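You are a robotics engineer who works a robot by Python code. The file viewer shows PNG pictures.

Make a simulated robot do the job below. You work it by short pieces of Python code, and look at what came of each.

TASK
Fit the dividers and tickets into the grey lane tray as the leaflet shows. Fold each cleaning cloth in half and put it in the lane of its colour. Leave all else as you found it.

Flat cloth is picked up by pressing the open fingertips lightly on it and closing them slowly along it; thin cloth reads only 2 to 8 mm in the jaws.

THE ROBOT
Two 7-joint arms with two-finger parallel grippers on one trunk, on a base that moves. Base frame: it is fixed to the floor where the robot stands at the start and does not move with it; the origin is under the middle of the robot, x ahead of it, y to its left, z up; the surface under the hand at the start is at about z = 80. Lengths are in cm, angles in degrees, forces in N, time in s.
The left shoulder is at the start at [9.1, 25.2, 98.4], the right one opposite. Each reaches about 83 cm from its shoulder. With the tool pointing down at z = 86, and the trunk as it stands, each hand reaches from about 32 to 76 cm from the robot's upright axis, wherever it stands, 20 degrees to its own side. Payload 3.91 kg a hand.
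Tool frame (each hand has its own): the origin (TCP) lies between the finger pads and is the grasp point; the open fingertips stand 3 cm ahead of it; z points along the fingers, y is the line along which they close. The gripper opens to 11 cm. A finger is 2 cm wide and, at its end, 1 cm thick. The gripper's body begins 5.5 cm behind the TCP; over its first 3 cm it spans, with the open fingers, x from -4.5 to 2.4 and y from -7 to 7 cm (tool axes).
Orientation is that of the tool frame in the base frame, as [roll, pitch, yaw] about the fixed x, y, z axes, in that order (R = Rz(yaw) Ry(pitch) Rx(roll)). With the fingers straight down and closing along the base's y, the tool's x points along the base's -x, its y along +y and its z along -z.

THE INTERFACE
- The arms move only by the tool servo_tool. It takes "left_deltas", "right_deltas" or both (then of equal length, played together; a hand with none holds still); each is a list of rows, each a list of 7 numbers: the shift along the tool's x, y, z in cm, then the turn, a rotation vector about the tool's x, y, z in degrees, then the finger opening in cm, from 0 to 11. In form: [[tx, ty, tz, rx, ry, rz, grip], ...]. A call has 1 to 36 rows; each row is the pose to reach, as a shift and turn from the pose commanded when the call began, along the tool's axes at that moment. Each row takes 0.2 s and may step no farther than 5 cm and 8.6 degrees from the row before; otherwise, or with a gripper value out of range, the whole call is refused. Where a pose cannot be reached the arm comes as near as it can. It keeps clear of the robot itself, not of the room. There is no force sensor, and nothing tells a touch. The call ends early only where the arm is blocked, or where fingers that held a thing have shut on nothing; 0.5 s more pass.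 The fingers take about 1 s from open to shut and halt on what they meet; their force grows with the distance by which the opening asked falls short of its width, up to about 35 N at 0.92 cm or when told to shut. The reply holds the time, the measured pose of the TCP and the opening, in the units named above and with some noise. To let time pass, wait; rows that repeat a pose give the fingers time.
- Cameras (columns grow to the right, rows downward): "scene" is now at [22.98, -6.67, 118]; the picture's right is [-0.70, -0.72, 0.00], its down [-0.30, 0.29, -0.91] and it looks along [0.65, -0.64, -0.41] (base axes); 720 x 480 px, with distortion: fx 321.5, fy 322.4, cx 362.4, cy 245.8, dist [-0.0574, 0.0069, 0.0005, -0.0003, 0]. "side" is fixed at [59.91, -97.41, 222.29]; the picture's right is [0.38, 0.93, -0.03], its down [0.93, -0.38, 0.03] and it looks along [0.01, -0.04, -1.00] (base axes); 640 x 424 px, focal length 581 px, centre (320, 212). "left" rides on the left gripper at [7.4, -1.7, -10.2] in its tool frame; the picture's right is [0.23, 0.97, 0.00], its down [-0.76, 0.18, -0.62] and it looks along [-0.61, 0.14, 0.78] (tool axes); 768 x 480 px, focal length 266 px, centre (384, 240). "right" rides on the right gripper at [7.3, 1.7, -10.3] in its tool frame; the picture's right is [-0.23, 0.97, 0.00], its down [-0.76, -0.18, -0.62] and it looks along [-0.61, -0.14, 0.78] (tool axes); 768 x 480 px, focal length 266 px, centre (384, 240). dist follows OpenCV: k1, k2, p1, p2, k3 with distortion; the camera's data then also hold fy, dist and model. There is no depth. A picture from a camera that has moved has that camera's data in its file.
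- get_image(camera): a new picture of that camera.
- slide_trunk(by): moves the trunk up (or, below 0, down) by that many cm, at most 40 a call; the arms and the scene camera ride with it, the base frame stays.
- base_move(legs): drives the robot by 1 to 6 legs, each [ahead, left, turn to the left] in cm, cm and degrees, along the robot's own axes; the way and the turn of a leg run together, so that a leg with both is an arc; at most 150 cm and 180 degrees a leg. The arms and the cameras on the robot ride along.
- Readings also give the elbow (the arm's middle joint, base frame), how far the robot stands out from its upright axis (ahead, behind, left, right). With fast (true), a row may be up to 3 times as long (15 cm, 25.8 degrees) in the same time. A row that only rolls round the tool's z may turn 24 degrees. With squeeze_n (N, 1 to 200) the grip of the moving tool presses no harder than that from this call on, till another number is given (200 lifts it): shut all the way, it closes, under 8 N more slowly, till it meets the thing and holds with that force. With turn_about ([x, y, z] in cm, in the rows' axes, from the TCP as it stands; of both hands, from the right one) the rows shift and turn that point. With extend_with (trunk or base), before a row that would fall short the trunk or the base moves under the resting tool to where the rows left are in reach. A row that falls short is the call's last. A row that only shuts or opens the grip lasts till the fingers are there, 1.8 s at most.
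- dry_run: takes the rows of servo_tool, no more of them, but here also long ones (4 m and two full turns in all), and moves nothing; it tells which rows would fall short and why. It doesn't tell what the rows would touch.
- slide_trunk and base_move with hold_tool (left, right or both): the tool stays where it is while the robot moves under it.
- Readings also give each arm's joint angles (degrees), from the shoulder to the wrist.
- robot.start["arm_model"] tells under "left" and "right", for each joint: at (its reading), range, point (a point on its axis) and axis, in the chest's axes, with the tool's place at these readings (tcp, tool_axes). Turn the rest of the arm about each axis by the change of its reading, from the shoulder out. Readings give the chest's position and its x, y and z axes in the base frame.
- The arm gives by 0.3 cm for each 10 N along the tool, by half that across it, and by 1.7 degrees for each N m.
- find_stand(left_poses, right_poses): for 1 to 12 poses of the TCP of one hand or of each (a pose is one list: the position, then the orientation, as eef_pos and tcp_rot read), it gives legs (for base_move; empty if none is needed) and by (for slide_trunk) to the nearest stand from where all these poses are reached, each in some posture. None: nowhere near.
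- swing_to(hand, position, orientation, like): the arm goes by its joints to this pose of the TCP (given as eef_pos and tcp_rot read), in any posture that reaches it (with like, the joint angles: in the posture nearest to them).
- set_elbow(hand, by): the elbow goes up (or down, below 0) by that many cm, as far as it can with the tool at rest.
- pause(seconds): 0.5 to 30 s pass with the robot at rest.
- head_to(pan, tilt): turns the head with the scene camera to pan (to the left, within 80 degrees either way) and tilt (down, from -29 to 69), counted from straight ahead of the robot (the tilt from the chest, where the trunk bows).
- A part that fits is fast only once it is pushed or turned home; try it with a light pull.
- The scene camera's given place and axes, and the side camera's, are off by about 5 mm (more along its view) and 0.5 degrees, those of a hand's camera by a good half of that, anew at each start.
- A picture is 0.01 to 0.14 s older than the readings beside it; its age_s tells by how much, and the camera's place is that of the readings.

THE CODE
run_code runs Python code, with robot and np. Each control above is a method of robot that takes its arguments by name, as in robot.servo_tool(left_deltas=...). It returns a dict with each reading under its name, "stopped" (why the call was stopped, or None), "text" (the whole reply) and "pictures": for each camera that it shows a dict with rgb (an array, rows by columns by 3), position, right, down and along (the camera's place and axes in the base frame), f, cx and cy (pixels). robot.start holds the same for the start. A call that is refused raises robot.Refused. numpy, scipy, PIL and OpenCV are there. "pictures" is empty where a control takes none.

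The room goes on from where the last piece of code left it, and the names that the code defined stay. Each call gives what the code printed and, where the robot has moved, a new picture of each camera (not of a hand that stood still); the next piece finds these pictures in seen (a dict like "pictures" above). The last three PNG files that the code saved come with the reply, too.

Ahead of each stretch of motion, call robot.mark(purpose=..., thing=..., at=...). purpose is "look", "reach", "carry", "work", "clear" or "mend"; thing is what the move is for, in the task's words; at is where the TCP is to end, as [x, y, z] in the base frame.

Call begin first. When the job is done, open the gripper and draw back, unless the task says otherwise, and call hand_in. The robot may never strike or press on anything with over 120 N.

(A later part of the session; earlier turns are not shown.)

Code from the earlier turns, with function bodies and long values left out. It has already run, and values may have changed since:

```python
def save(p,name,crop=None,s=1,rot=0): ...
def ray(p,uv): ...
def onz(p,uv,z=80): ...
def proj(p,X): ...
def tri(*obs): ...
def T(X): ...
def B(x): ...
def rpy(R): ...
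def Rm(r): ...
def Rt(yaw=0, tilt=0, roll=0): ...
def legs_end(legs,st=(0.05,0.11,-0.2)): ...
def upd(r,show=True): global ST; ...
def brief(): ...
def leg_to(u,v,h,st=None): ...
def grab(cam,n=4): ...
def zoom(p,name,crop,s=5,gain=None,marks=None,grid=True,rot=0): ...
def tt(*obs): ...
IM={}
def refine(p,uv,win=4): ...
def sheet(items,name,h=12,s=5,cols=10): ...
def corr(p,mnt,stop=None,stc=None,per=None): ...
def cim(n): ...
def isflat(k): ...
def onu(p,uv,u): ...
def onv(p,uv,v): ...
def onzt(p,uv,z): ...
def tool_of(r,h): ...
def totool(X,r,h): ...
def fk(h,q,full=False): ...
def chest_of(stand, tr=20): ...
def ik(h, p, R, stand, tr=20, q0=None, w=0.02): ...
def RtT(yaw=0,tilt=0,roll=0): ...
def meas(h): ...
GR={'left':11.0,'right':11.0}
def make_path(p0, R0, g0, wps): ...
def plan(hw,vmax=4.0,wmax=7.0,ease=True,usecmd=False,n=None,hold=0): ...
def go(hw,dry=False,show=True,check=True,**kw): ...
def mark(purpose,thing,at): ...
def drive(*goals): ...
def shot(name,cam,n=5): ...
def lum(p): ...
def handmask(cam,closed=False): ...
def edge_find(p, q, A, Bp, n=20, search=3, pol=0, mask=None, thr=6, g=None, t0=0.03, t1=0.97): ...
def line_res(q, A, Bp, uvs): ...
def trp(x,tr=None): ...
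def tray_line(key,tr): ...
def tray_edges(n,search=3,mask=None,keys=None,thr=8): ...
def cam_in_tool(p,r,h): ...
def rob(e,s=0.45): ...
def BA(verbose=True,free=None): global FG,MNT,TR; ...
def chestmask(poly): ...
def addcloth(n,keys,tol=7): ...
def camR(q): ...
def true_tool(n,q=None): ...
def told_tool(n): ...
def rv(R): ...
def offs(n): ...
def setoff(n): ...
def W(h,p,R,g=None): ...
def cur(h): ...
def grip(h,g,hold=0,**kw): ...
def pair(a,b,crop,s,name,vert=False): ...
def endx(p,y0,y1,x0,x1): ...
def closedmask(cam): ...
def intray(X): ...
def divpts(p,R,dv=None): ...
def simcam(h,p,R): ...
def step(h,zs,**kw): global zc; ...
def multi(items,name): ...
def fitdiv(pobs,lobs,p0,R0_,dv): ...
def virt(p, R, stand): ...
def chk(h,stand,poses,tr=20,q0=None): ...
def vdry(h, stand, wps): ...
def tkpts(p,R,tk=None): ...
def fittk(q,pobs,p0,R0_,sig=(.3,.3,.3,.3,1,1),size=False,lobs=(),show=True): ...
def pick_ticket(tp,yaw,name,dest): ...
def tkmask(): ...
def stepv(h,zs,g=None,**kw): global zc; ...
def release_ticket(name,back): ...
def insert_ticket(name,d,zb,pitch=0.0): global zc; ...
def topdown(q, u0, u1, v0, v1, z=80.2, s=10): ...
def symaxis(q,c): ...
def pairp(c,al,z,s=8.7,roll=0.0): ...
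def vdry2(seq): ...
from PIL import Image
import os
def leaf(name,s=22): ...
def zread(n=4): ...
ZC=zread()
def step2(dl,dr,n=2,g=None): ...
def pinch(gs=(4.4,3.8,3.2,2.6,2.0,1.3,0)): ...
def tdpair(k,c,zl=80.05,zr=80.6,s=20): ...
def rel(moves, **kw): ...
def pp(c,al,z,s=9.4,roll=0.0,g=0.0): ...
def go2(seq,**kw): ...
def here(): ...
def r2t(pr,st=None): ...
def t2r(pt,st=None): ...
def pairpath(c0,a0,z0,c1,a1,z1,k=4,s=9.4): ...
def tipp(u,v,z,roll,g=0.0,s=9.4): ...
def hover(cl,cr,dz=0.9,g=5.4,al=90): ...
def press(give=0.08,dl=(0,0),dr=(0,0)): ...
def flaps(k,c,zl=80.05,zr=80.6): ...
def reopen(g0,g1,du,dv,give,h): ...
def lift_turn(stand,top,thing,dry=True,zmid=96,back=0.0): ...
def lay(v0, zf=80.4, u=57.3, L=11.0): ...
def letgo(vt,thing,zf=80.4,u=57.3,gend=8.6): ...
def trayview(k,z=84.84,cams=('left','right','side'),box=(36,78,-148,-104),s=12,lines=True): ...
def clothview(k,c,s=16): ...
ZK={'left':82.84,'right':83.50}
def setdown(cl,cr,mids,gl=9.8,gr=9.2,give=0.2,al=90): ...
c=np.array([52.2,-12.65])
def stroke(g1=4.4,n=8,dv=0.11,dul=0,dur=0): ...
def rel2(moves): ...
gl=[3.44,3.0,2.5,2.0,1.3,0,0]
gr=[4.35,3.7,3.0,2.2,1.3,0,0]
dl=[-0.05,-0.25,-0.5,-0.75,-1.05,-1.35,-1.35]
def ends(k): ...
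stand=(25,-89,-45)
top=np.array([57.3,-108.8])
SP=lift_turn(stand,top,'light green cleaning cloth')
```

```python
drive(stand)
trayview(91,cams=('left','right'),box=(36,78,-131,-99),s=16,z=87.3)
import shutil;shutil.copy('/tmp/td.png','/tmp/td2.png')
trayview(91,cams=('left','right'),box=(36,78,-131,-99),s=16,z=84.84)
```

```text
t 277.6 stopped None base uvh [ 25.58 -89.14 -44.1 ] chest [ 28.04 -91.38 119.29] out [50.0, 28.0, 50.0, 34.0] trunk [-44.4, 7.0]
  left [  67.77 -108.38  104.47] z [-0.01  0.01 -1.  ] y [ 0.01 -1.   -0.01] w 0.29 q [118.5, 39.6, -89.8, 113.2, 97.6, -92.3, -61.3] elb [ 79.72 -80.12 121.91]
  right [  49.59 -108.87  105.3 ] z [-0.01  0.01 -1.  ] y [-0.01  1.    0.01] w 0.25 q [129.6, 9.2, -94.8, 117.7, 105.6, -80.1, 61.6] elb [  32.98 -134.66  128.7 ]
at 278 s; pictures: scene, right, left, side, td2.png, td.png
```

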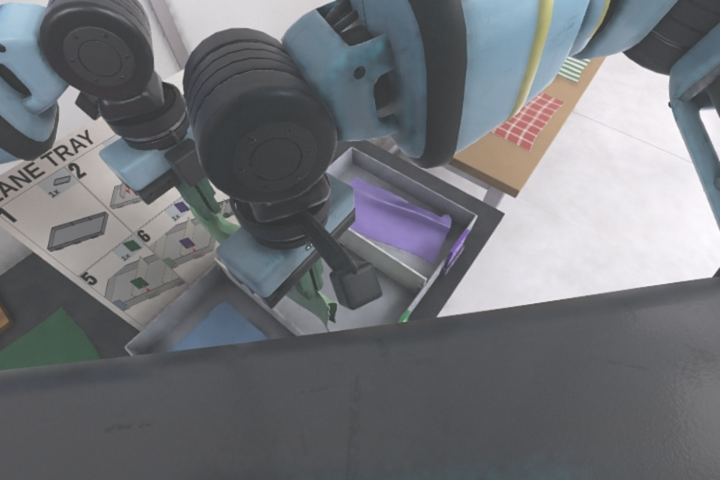

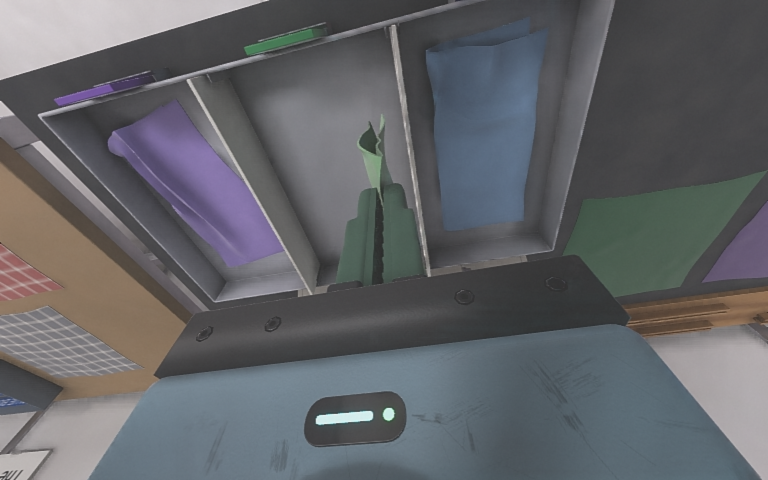

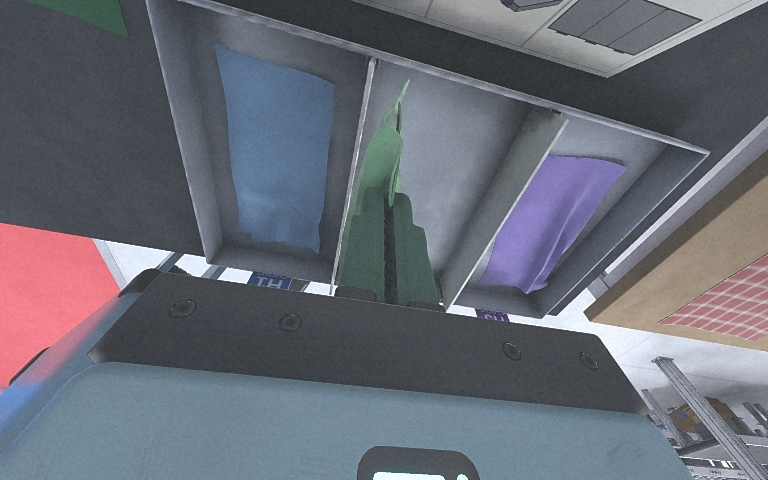

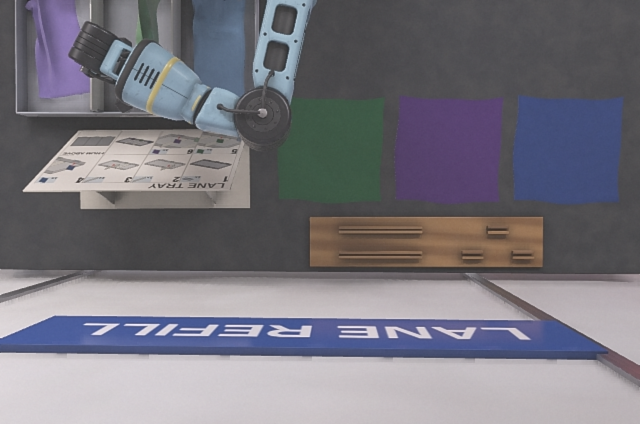

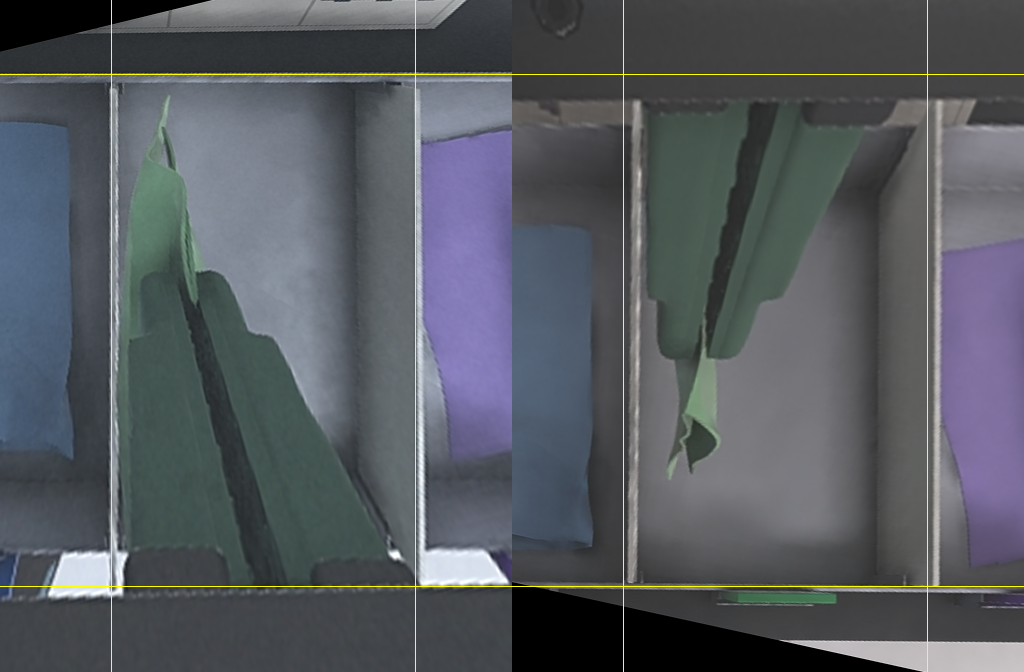

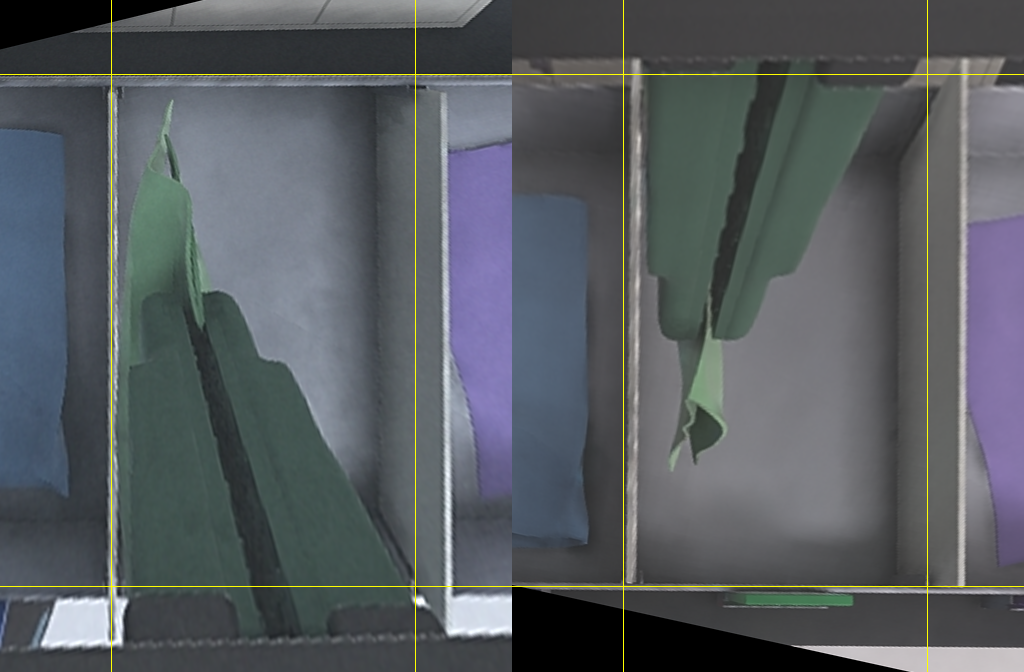

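```python
DV={'left':np.array([-0.1,-0.15,0]),'right':np.array([-0.3,-0.55,0])}
RO=19
def lay(v0,zf=80.4,u=57.3,L=11.0,ro=None):
    ro=RO if ro is None else ro
    seq=[tipp(u,v0-0.7,zf+16.6,0,s=SP),tipp(u,v0,zf+11.6,0,s=SP),tipp(u,v0-0.31*L,zf+7.8,0.32*ro,s=SP),tipp(u,v0-0.72*L,zf+3.5,0.72*ro,s=SP),tipp(u,v0-L,zf+1.3,ro,s=SP)]
    rows,_=plan({h:[x[h] for x in seq] for h in ('left','right')},vmax=1.8,wmax=3.5)
    t=robot.dry_run(left_deltas=rows['left'],right_deltas=rows['right'])['text'];print(len(rows['left']),t)
    if 'every row is in reach' in t: go2(seq,vmax=1.8,wmax=3.5)
def letgo(vt,thing,zf=80.4,u=57.3,gend=9.0,ro=None,zend=97):
    ro=RO if ro is None else ro
    mark('clear',thing,[u,vt+5,zend+2.7])
    rows=[[0,0,0,0,0,0,1.9]]
    r=robot.servo_tool(left_deltas=rows,right_deltas=rows);upd(r,False);GR['left']=GR['right']=1.9
    seq=[tipp(u,vt-3.2*np.tan(np.radians(ro))*0.9,zf+4.5,ro,1.9,s=SP),tipp(u,vt+0.3,zf+10.6,ro/2,3.2,s=SP),tipp(u,vt+5,zend,0,gend,s=SP)]
    go2(seq,vmax=2.5,wmax=5)
lay(-108.4,u=56.7,L=11.0)
trayview(92,z=80.6,box=(38,76,-129.5,-101.5),s=16,cams=('left','right','scene'))
```

```text
17 every row is in reach
t 282.3 stopped None base uvh [ 25.57 -89.15 -44.1 ] chest [ 27.96 -91.4  119.38] out [60.0, 28.0, 32.0, 46.0] trunk [-44.4, 7.0]
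  left [  65.55 -120.53   84.13] z [-0.    0.33 -0.94] y [ 0.   -0.94 -0.33] w 0.29 q [99.2, 4.3, -101.3, 62.5, 89.4, -92.2, -76.3] elb [ 69.98 -97.6  111.02]
  right [  47.31 -120.88   84.62] z [-0.    0.33 -0.94] y [-0.    0.94  0.33] w 0.25 q [105.7, 30.5, -112.0, 108.5, 94.9, -57.7, 28.9] elb [  23.15 -142.02  114.59]
   left 17 rows; err [-0.1  -0.1   0.06] [0.2 0.1 0.1]
   right 17 rows; err [-0.04 -0.05 -0.03] [0.2 0.1 0.1]
at 282 s; pictures: scene, right, left, side, td.png
```

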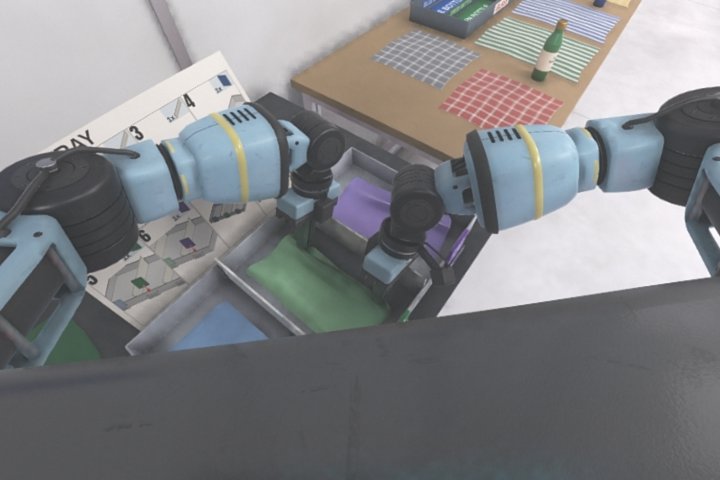

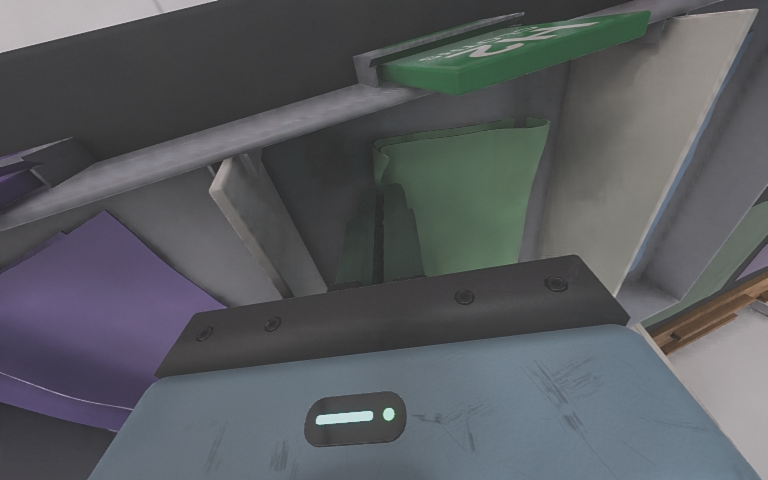

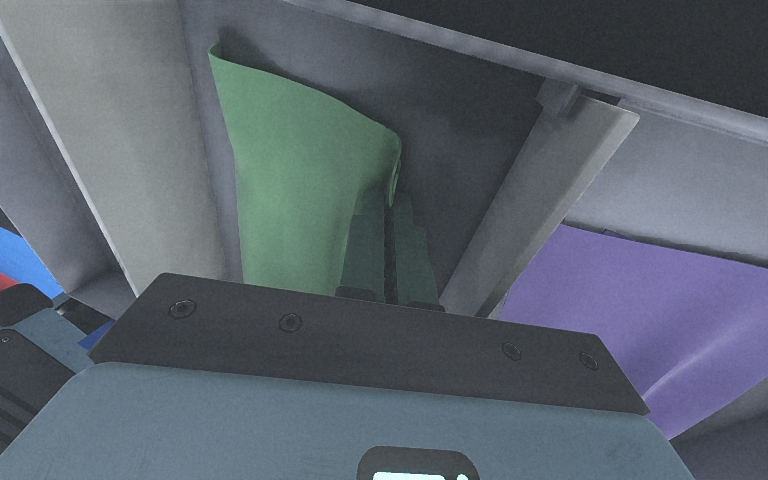

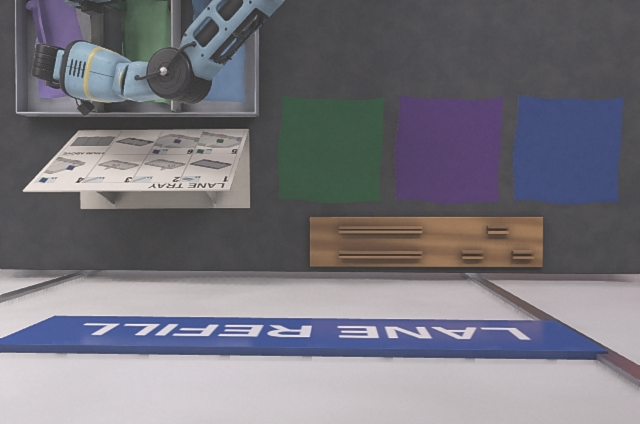

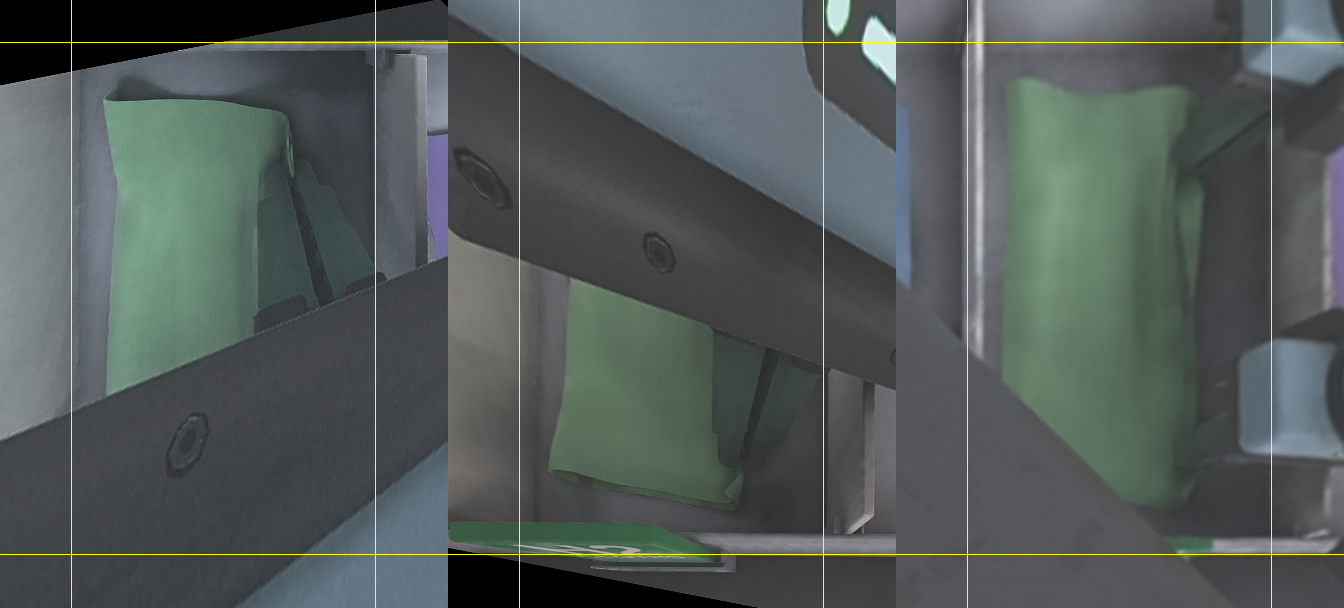

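```python
zoom(IM['L92'][0],'/tmp/a.png',(190,25,430,230),4,'auto');zoom(IM['R92'][0],'/tmp/b.png',(355,95,575,230),5,'auto')
```

```text
at 282 s; pictures: a.png, b.png
```

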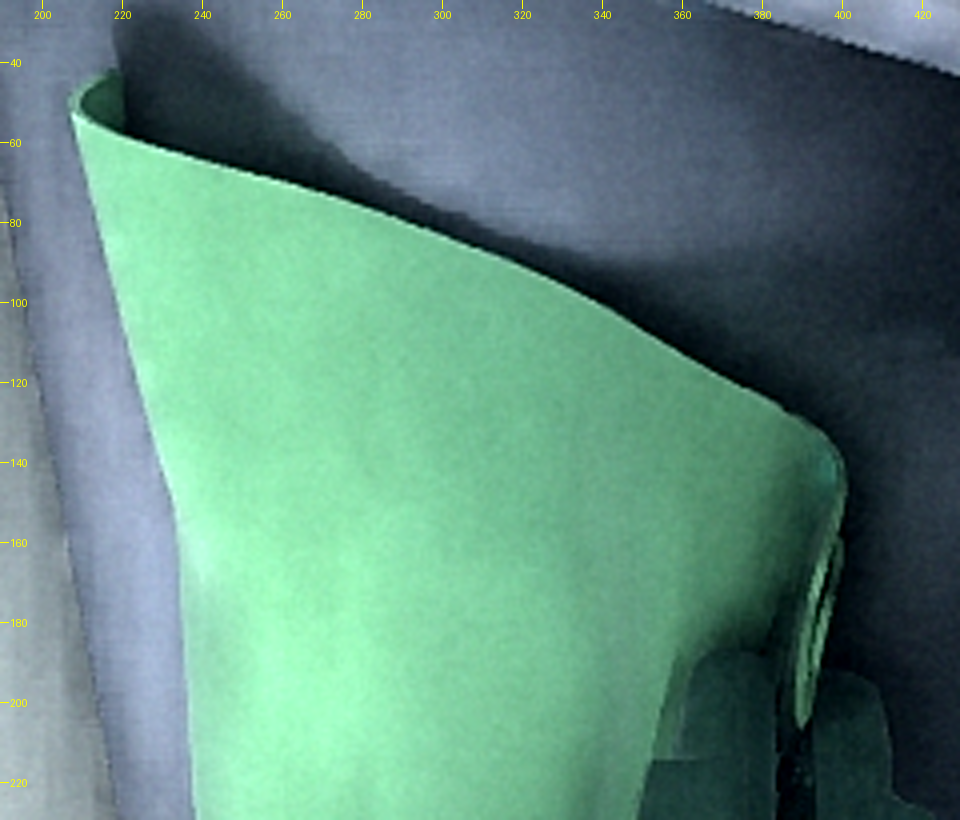

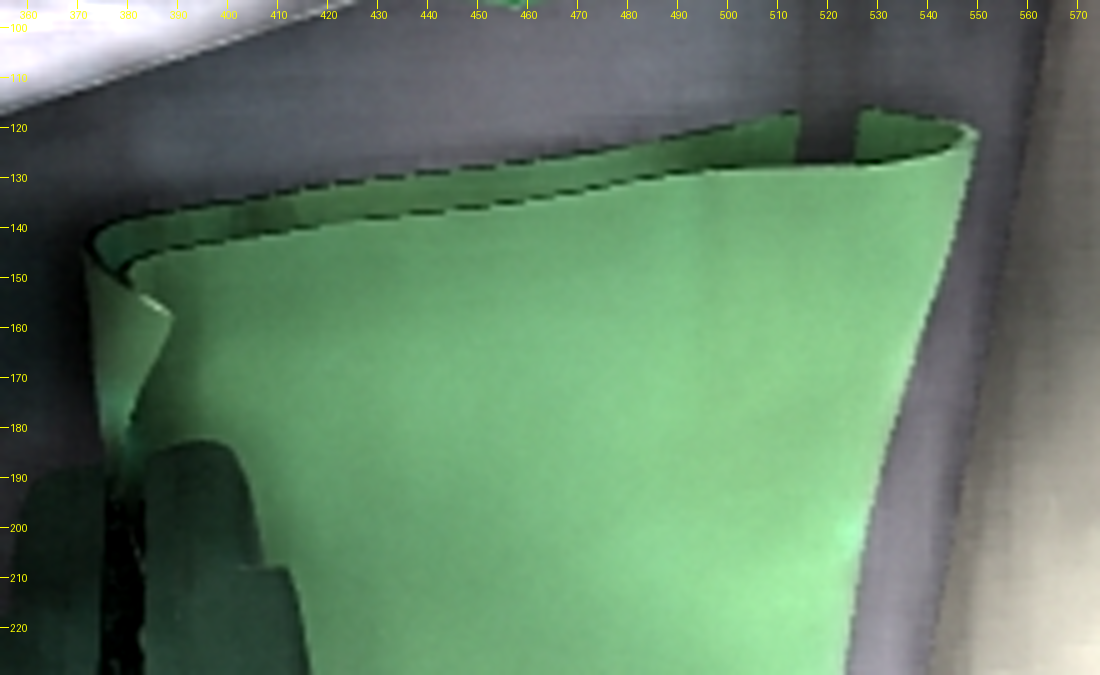

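```python
mark('mend','light green cleaning cloth',[60,-66,84])
go2([tipp(56.7,-116.3,84.5,13,s=SP),tipp(56.7,-113.2,90,5,s=SP),tipp(56.7,-112.5,98,0,s=SP),tipp(56.7,-112.5,104.5,0,s=SP)],vmax=2.6,wmax=4)
shot('L93','left',1);shot('R93','right',1);ends(93)
```

```text
t 285.2 stopped None base uvh [ 25.57 -89.15 -44.1 ] chest [ 28.04 -91.46 119.29] out [51.0, 28.0, 46.0, 38.0] trunk [-44.4, 7.0]
  left [  65.7  -112.56  106.86] z [-0. -0. -1.] y [ 0. -1. -0.] w 0.27 q [119.7, 31.5, -87.4, 107.0, 98.8, -94.5, -59.8] elb [ 78.46 -84.65 123.  ]
  right [  47.32 -113.    107.54] z [ 0. -0. -1.] y [-0.  1. -0.] w 0.25 q [133.0, 17.8, -94.7, 121.8, 108.6, -81.1, 57.6] elb [  28.53 -137.28  130.29]
   left 12 rows; err [ 0.05  0.09 -0.16] [-0.   0.1  0.1]
   right 12 rows; err [-0.03  0.05 -0.06] [-0.  -0.1  0. ]
at 286 s; pictures: scene, right, left, side, a.png
```

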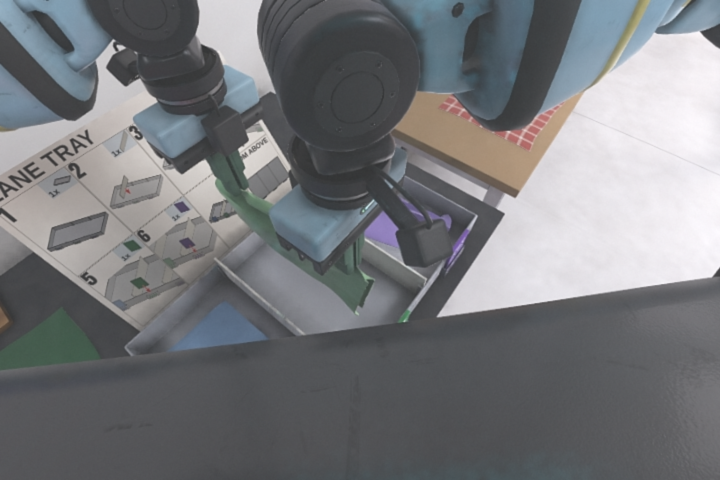

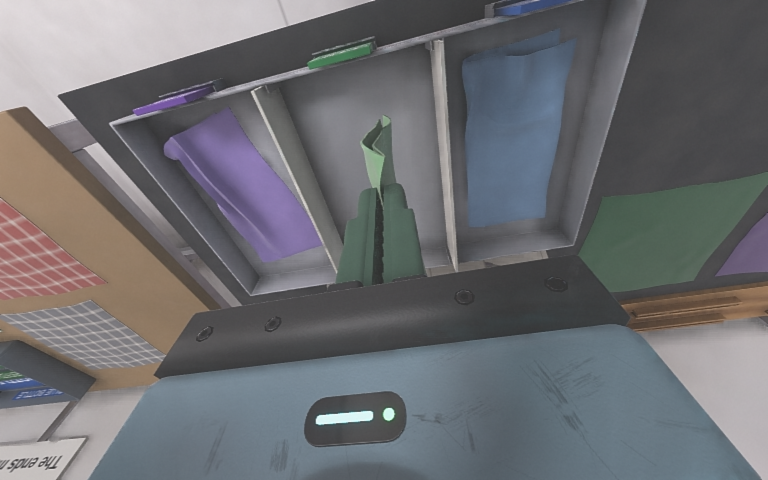

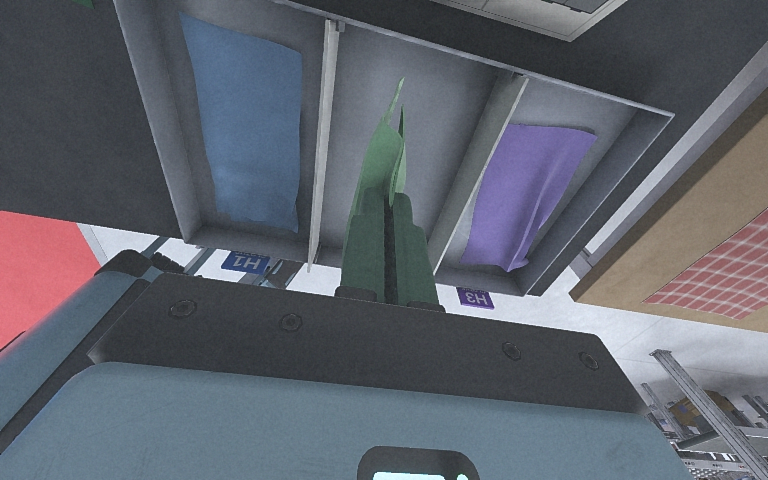

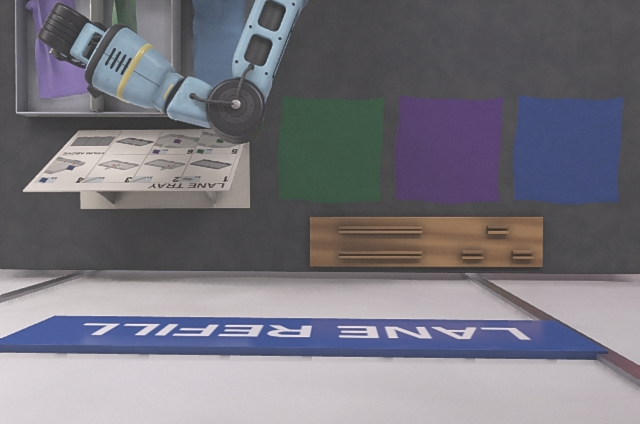

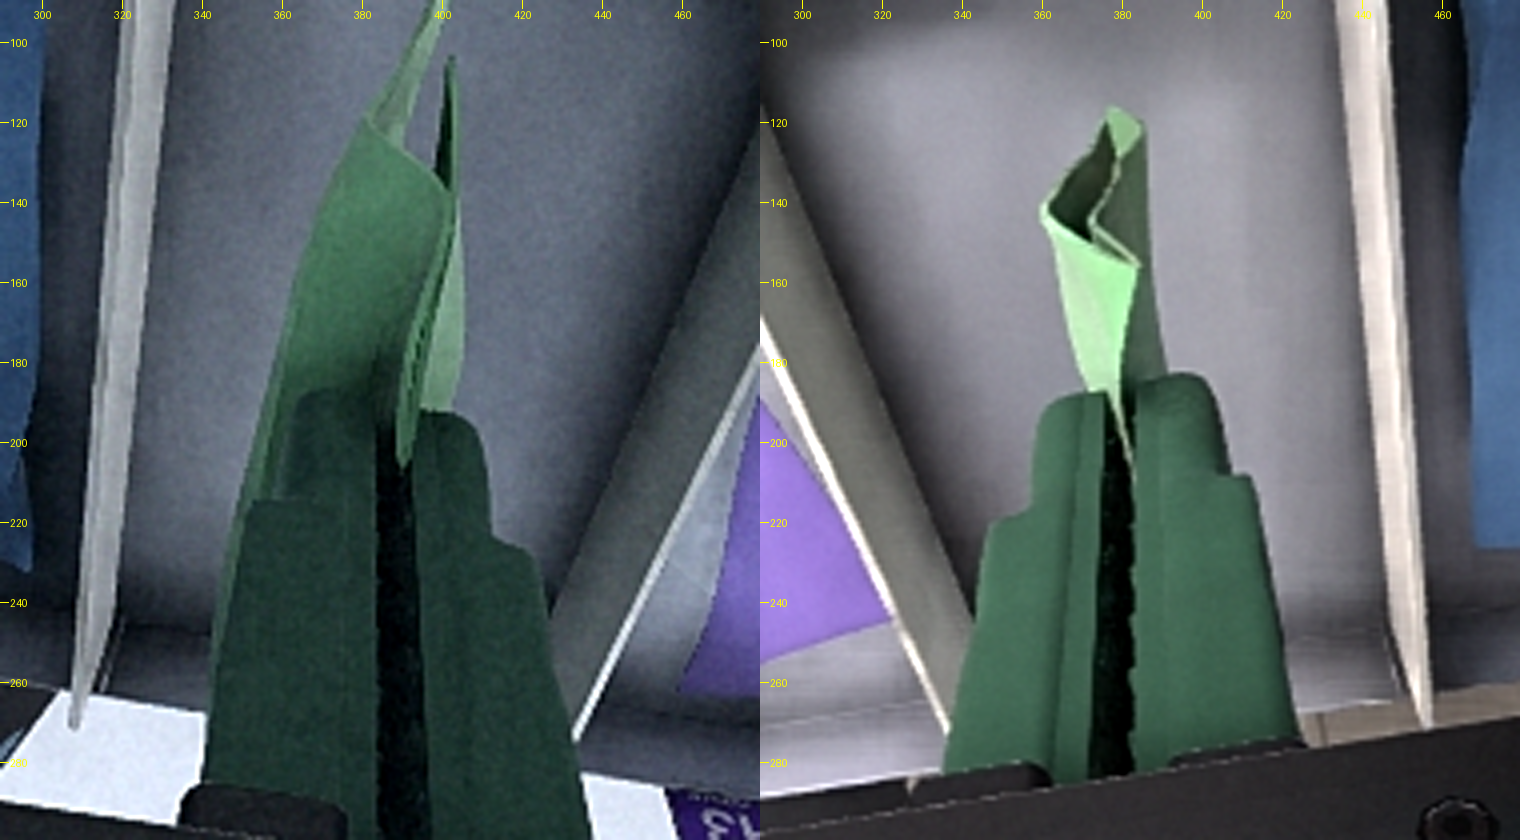

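```python
drive((7.8,-64,0))
DV={'left':np.zeros(3),'right':np.zeros(3)}
def tipq(u,v,z,roll,g=0.0,s=None,al=90):
    # pair across the table (crease along v); roll>0 leans the hands toward the wall
    P=pp((u,v),al,z,SP if s is None else s,roll,g);return {h:(P[h][0]-2.72*P[h][1][:,2],P[h][1],g) for h in P}
print(tipq(50,-64,90,15)['left'][1][:,2])
v0=-64.0
seq=[tipq(45.5,v0+4,103,0,al=60),tipq(45,v0+1,100.5,0,al=80),tipq(45.2,v0,97,0),tipq(48.3,v0,93.3,3),tipq(55,v0,86.6,11),tipq(60.2,v0,81.4,18)]
go2(seq,dry=True,vmax=2.0,wmax=5)
```

```text
t 289.1 stopped None base uvh [  7.82 -64.19  -0.4 ] chest [ 11.07 -64.02 119.3 ] out [51.0, 28.0, 46.0, 38.0] trunk [-44.4, 7.0]
  left [ 52.91 -53.26 106.89] z [ 0. -0. -1.] y [ 0.69 -0.72  0.  ] w 0.27 q [119.7, 31.5, -87.3, 107.0, 98.8, -94.5, -59.9] elb [ 42.79 -24.21 123.02]
  right [ 39.92 -66.26 107.52] z [ 0. -0. -1.] y [-0.69  0.72 -0.  ] w 0.25 q [133.0, 17.7, -94.7, 121.8, 108.6, -81.1, 57.6] elb [ 43.05 -96.67 130.3 ]
[-0.26  0.   -0.97]
23 rows: every row is in reach
at 290 s; pictures: scene, right, left, side
```

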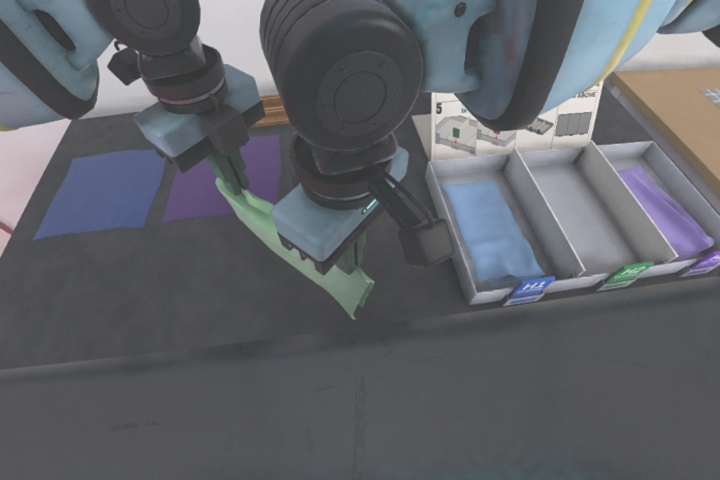

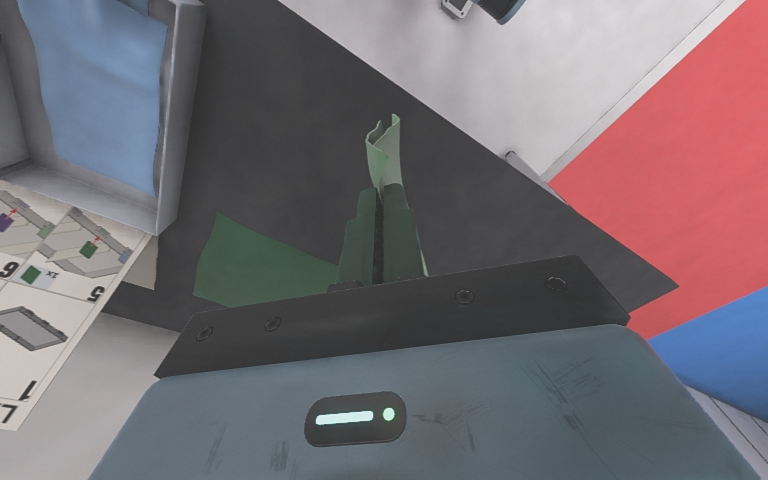

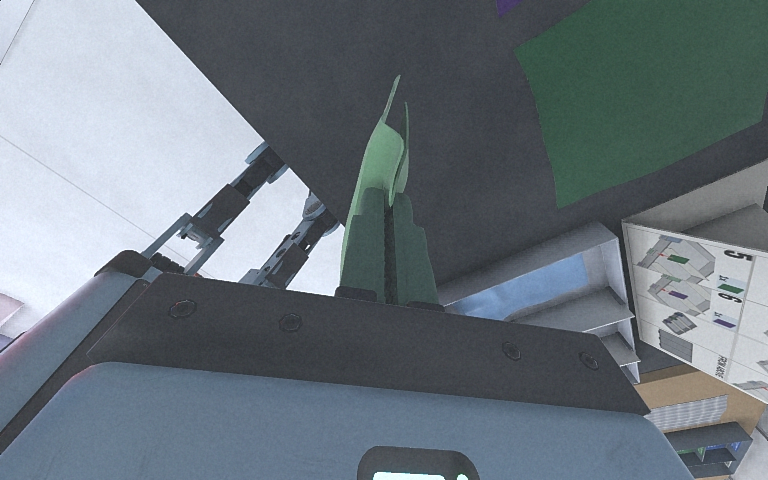

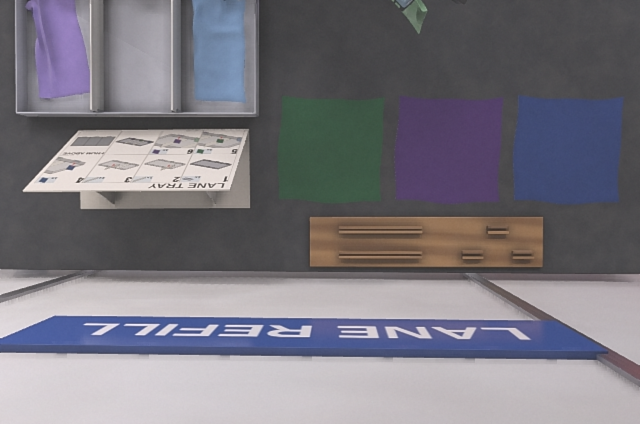

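```python
go2(seq,vmax=2.0,wmax=5)
c=np.array([53,-64.]);tdpair(94,c,zl=80.2,zr=80.8)
```

```text
t 296.5 stopped None base uvh [  7.81 -64.19  -0.4 ] chest [ 11.02 -63.99 119.31] out [65.0, 28.0, 37.0, 36.0] trunk [-44.4, 7.0]
  left [ 61.04 -54.9   83.94] z [-0.31  0.   -0.95] y [ 0.95  0.   -0.31] w 0.27 q [97.9, 12.6, -97.1, 59.4, 96.7, -86.8, -43.3] elb [ 45.21 -34.7  110.41]
  right [ 60.98 -72.91  84.45] z [-0.31 -0.   -0.95] y [-0.95 -0.    0.31] w 0.25 q [101.3, 10.8, -103.1, 58.5, 102.4, -84.5, -44.3] elb [ 45.3  -92.71 112.  ]
   left 23 rows; err [0.   0.05 0.15] [ 0.1 -0.2 -0. ]
   right 23 rows; err [-0.06  0.14  0.08] [-0.2 -0.1  0.2]
at 296 s; pictures: scene, right, left, side, td.png
```

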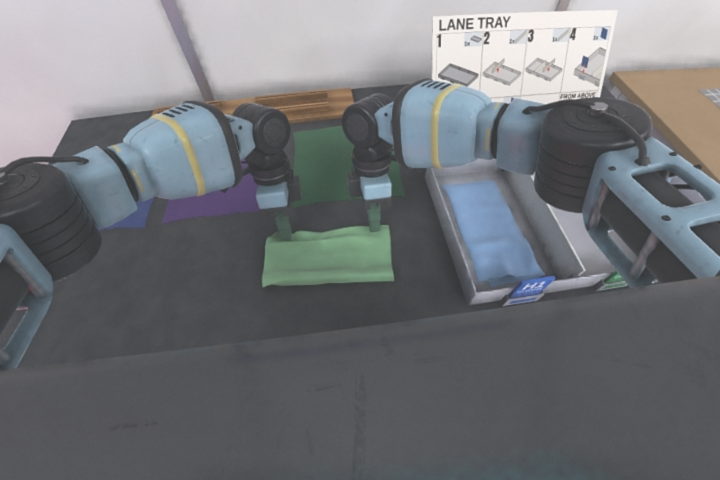

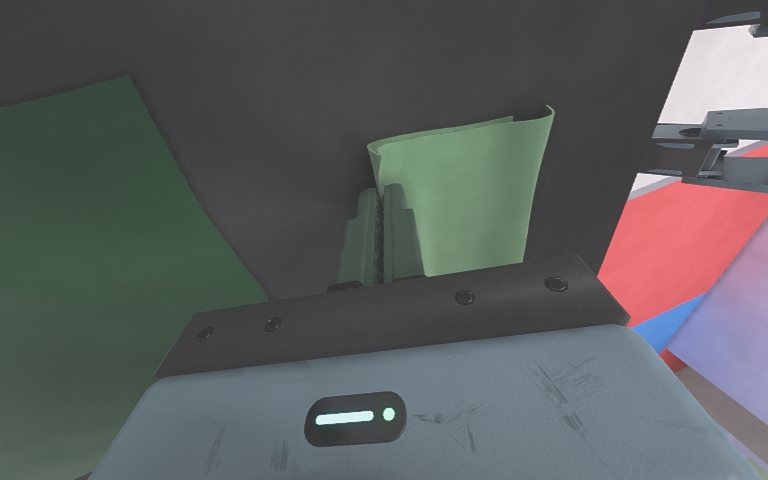

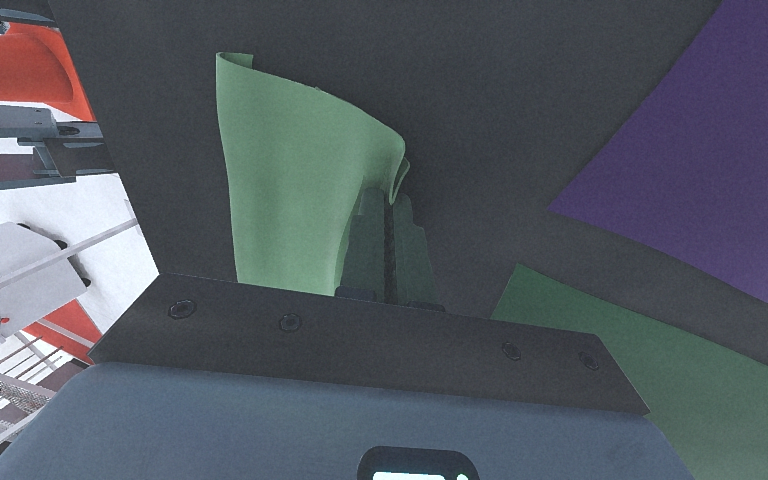

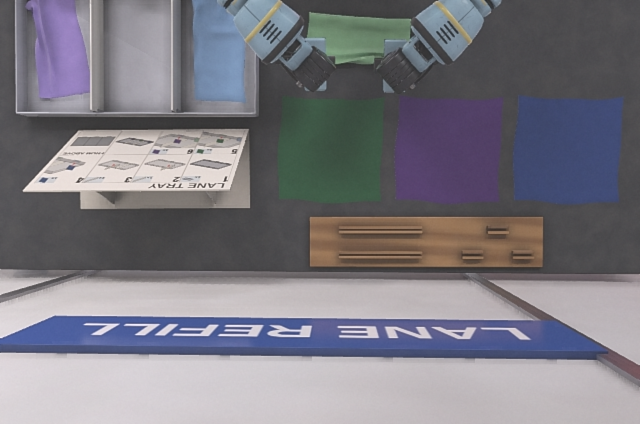

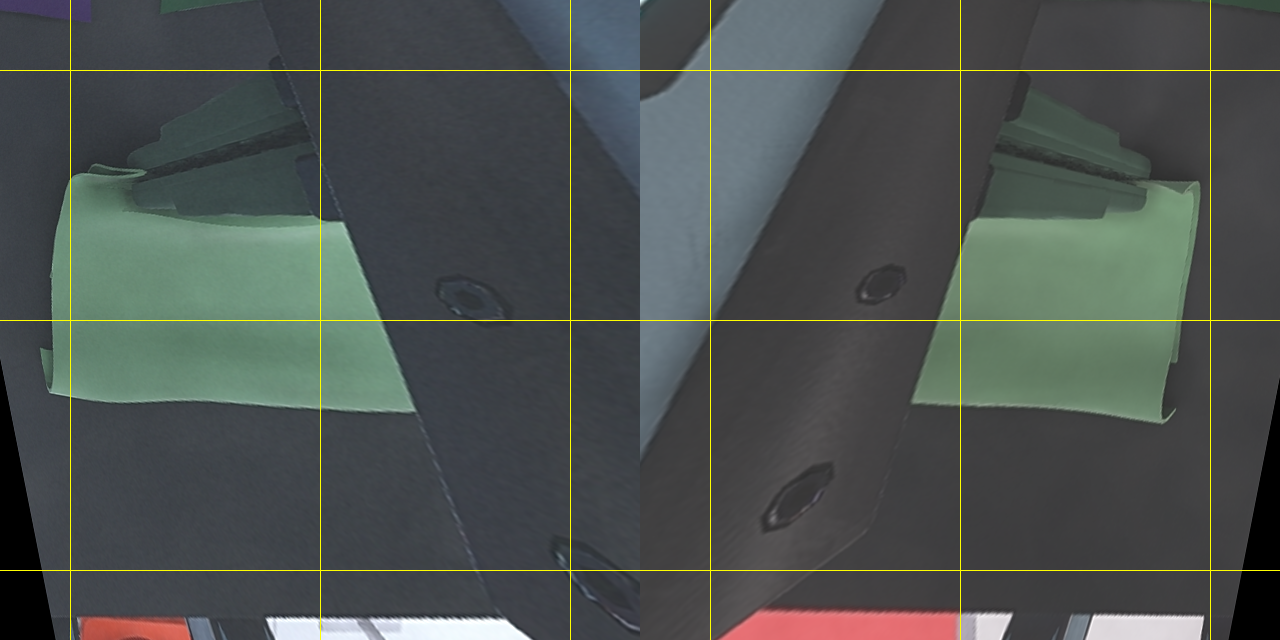

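```python
mark('mend','light green cleaning cloth',[49.5,-62.4,83])
rows=[[0,0,0,0,0,0,1.9]]
r=robot.servo_tool(left_deltas=rows,right_deltas=rows);upd(r,False);GR['left']=GR['right']=1.9
def hv(cl,cr,dz,gl,gr): return {'left':(np.array([cl[0],cl[1],ZK['left']+dz]),RtT(-90),gl),'right':(np.array([cr[0],cr[1],ZK['right']+dz]),RtT(90),gr)}
cl,cr=(50.1,-53.3),(48.8,-71.6)
go2([tipq(61.4,v0,85.3,18,1.9),tipq(56.5,v0+0.7,87.5,8,3.2),hv(cl,cr,3.2,5.0,3.4)],vmax=2.5,wmax=5)
for h in ZC: ZC[h]=meas(h)[0][2]
tdpair(95,c,zl=80.4,zr=81.0)
```

```text
t 300.1 stopped None base uvh [  7.81 -64.19  -0.4 ] chest [ 11.05 -64.   119.25] out [48.0, 28.0, 47.0, 43.0] trunk [-44.4, 7.0]
  left [ 50.16 -53.32  86.06] z [-0.01 -0.   -1.  ] y [ 1.   -0.   -0.01] w 5.04 q [103.1, 30.8, -103.7, 108.9, 77.4, -75.3, -9.1] elb [ 42.78 -24.46 113.41]
  right [ 48.84 -71.62  86.65] z [-0.  0. -1.] y [-1.    0.01  0.  ] w 3.38 q [108.8, 24.0, -109.7, 108.8, 80.7, -71.0, -3.3] elb [  44.15 -100.35  115.99]
   left 10 rows; err [ 0.06 -0.02  0.02] [-0.2  0.4 -0. ]
   right 10 rows; err [ 0.04 -0.02 -0.05] [ 0.2  0.2 -0.4]
at 300 s; pictures: scene, right, left, side, td.png
```

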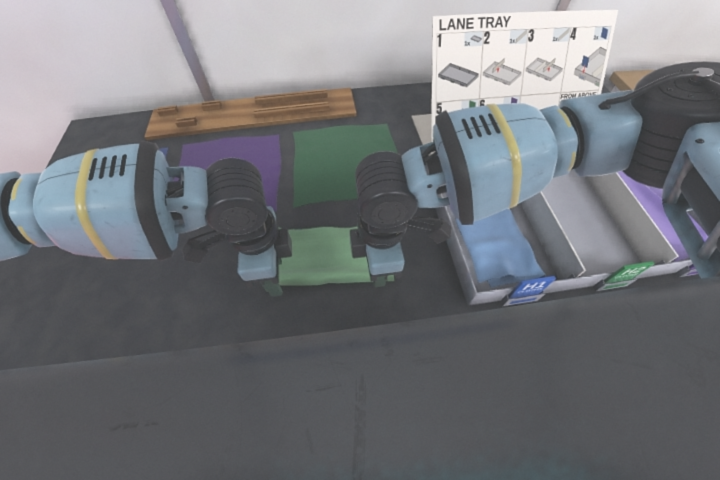

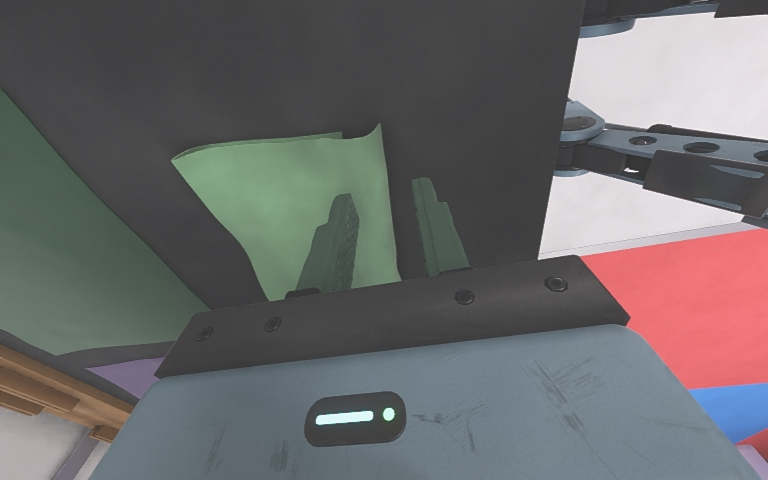

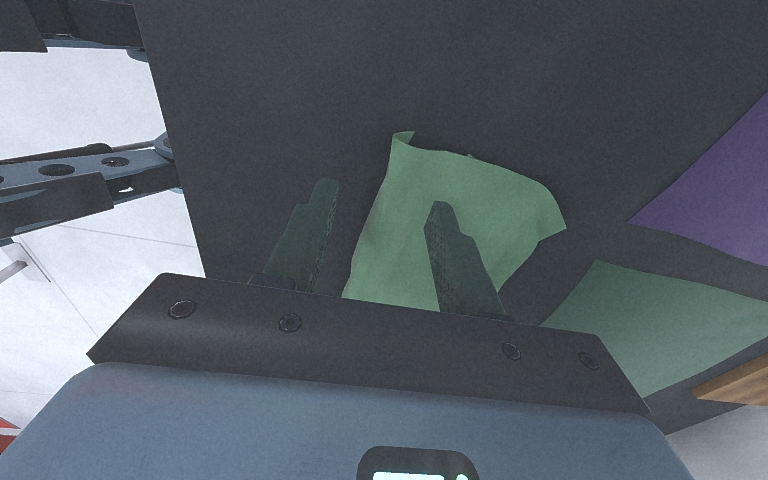

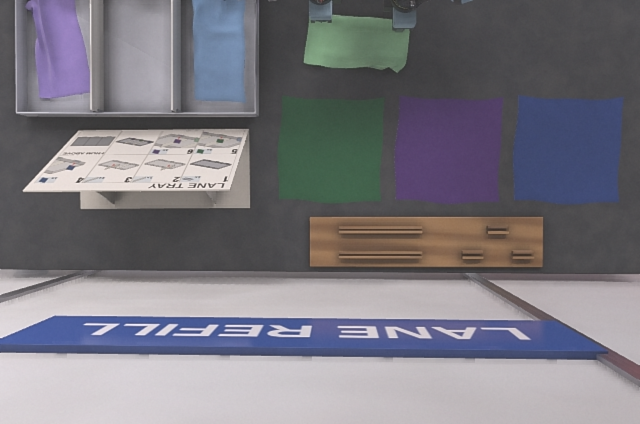

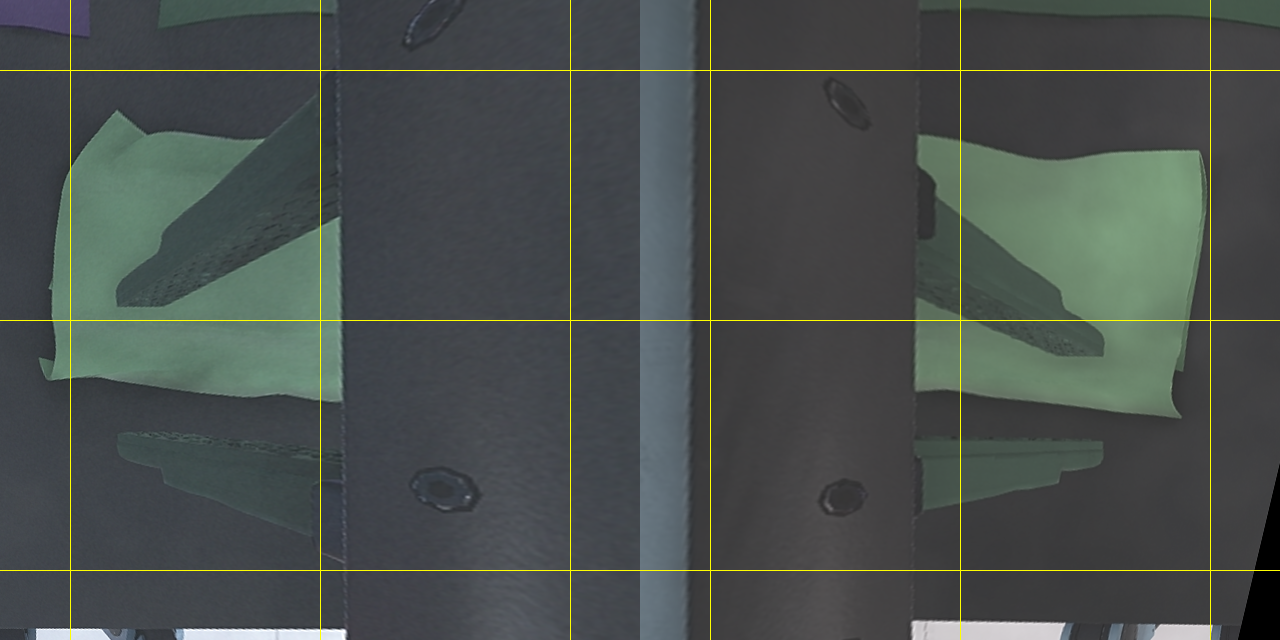

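```python
m={}
for h,du,g in (('left',1.05,4.4),('right',0.35,3.4)):
    dz=ZK[h]-0.22-ZC[h];m[h]=[((du*a,0,dz*f),g) for a,f in ((0.6,0.25),(1,0.55),(1,0.82),(1,1.0))]
rel(m)
fr=[0.2,0.4,0.58,0.72,1,1]
rel({'left':[((1.0*f,0,0),4.4*(1-f)) for f in fr],'right':[((1.1*f,0,0),max(3.4*(1-f),1.25) if f<1 else 0) for f in fr]})
tdpair(96,c);ends(96)
```

```text
left t 301.4 cmd 82.62 meas 82.88 give 0.26 [ 51.19 -53.35] w 4.41 None
right t 301.4 cmd 83.28 meas 83.52 give 0.24 [ 49.2  -71.56] w 3.38 None
left t 302.8 cmd 82.62 meas 82.83 give 0.21 [ 52.05 -53.34] w 0.86 None
right t 302.8 cmd 83.28 meas 83.53 give 0.25 [ 50.14 -71.56] w 0.23 None
at 303 s; pictures: scene, right, left, side, td.png, a.png
```

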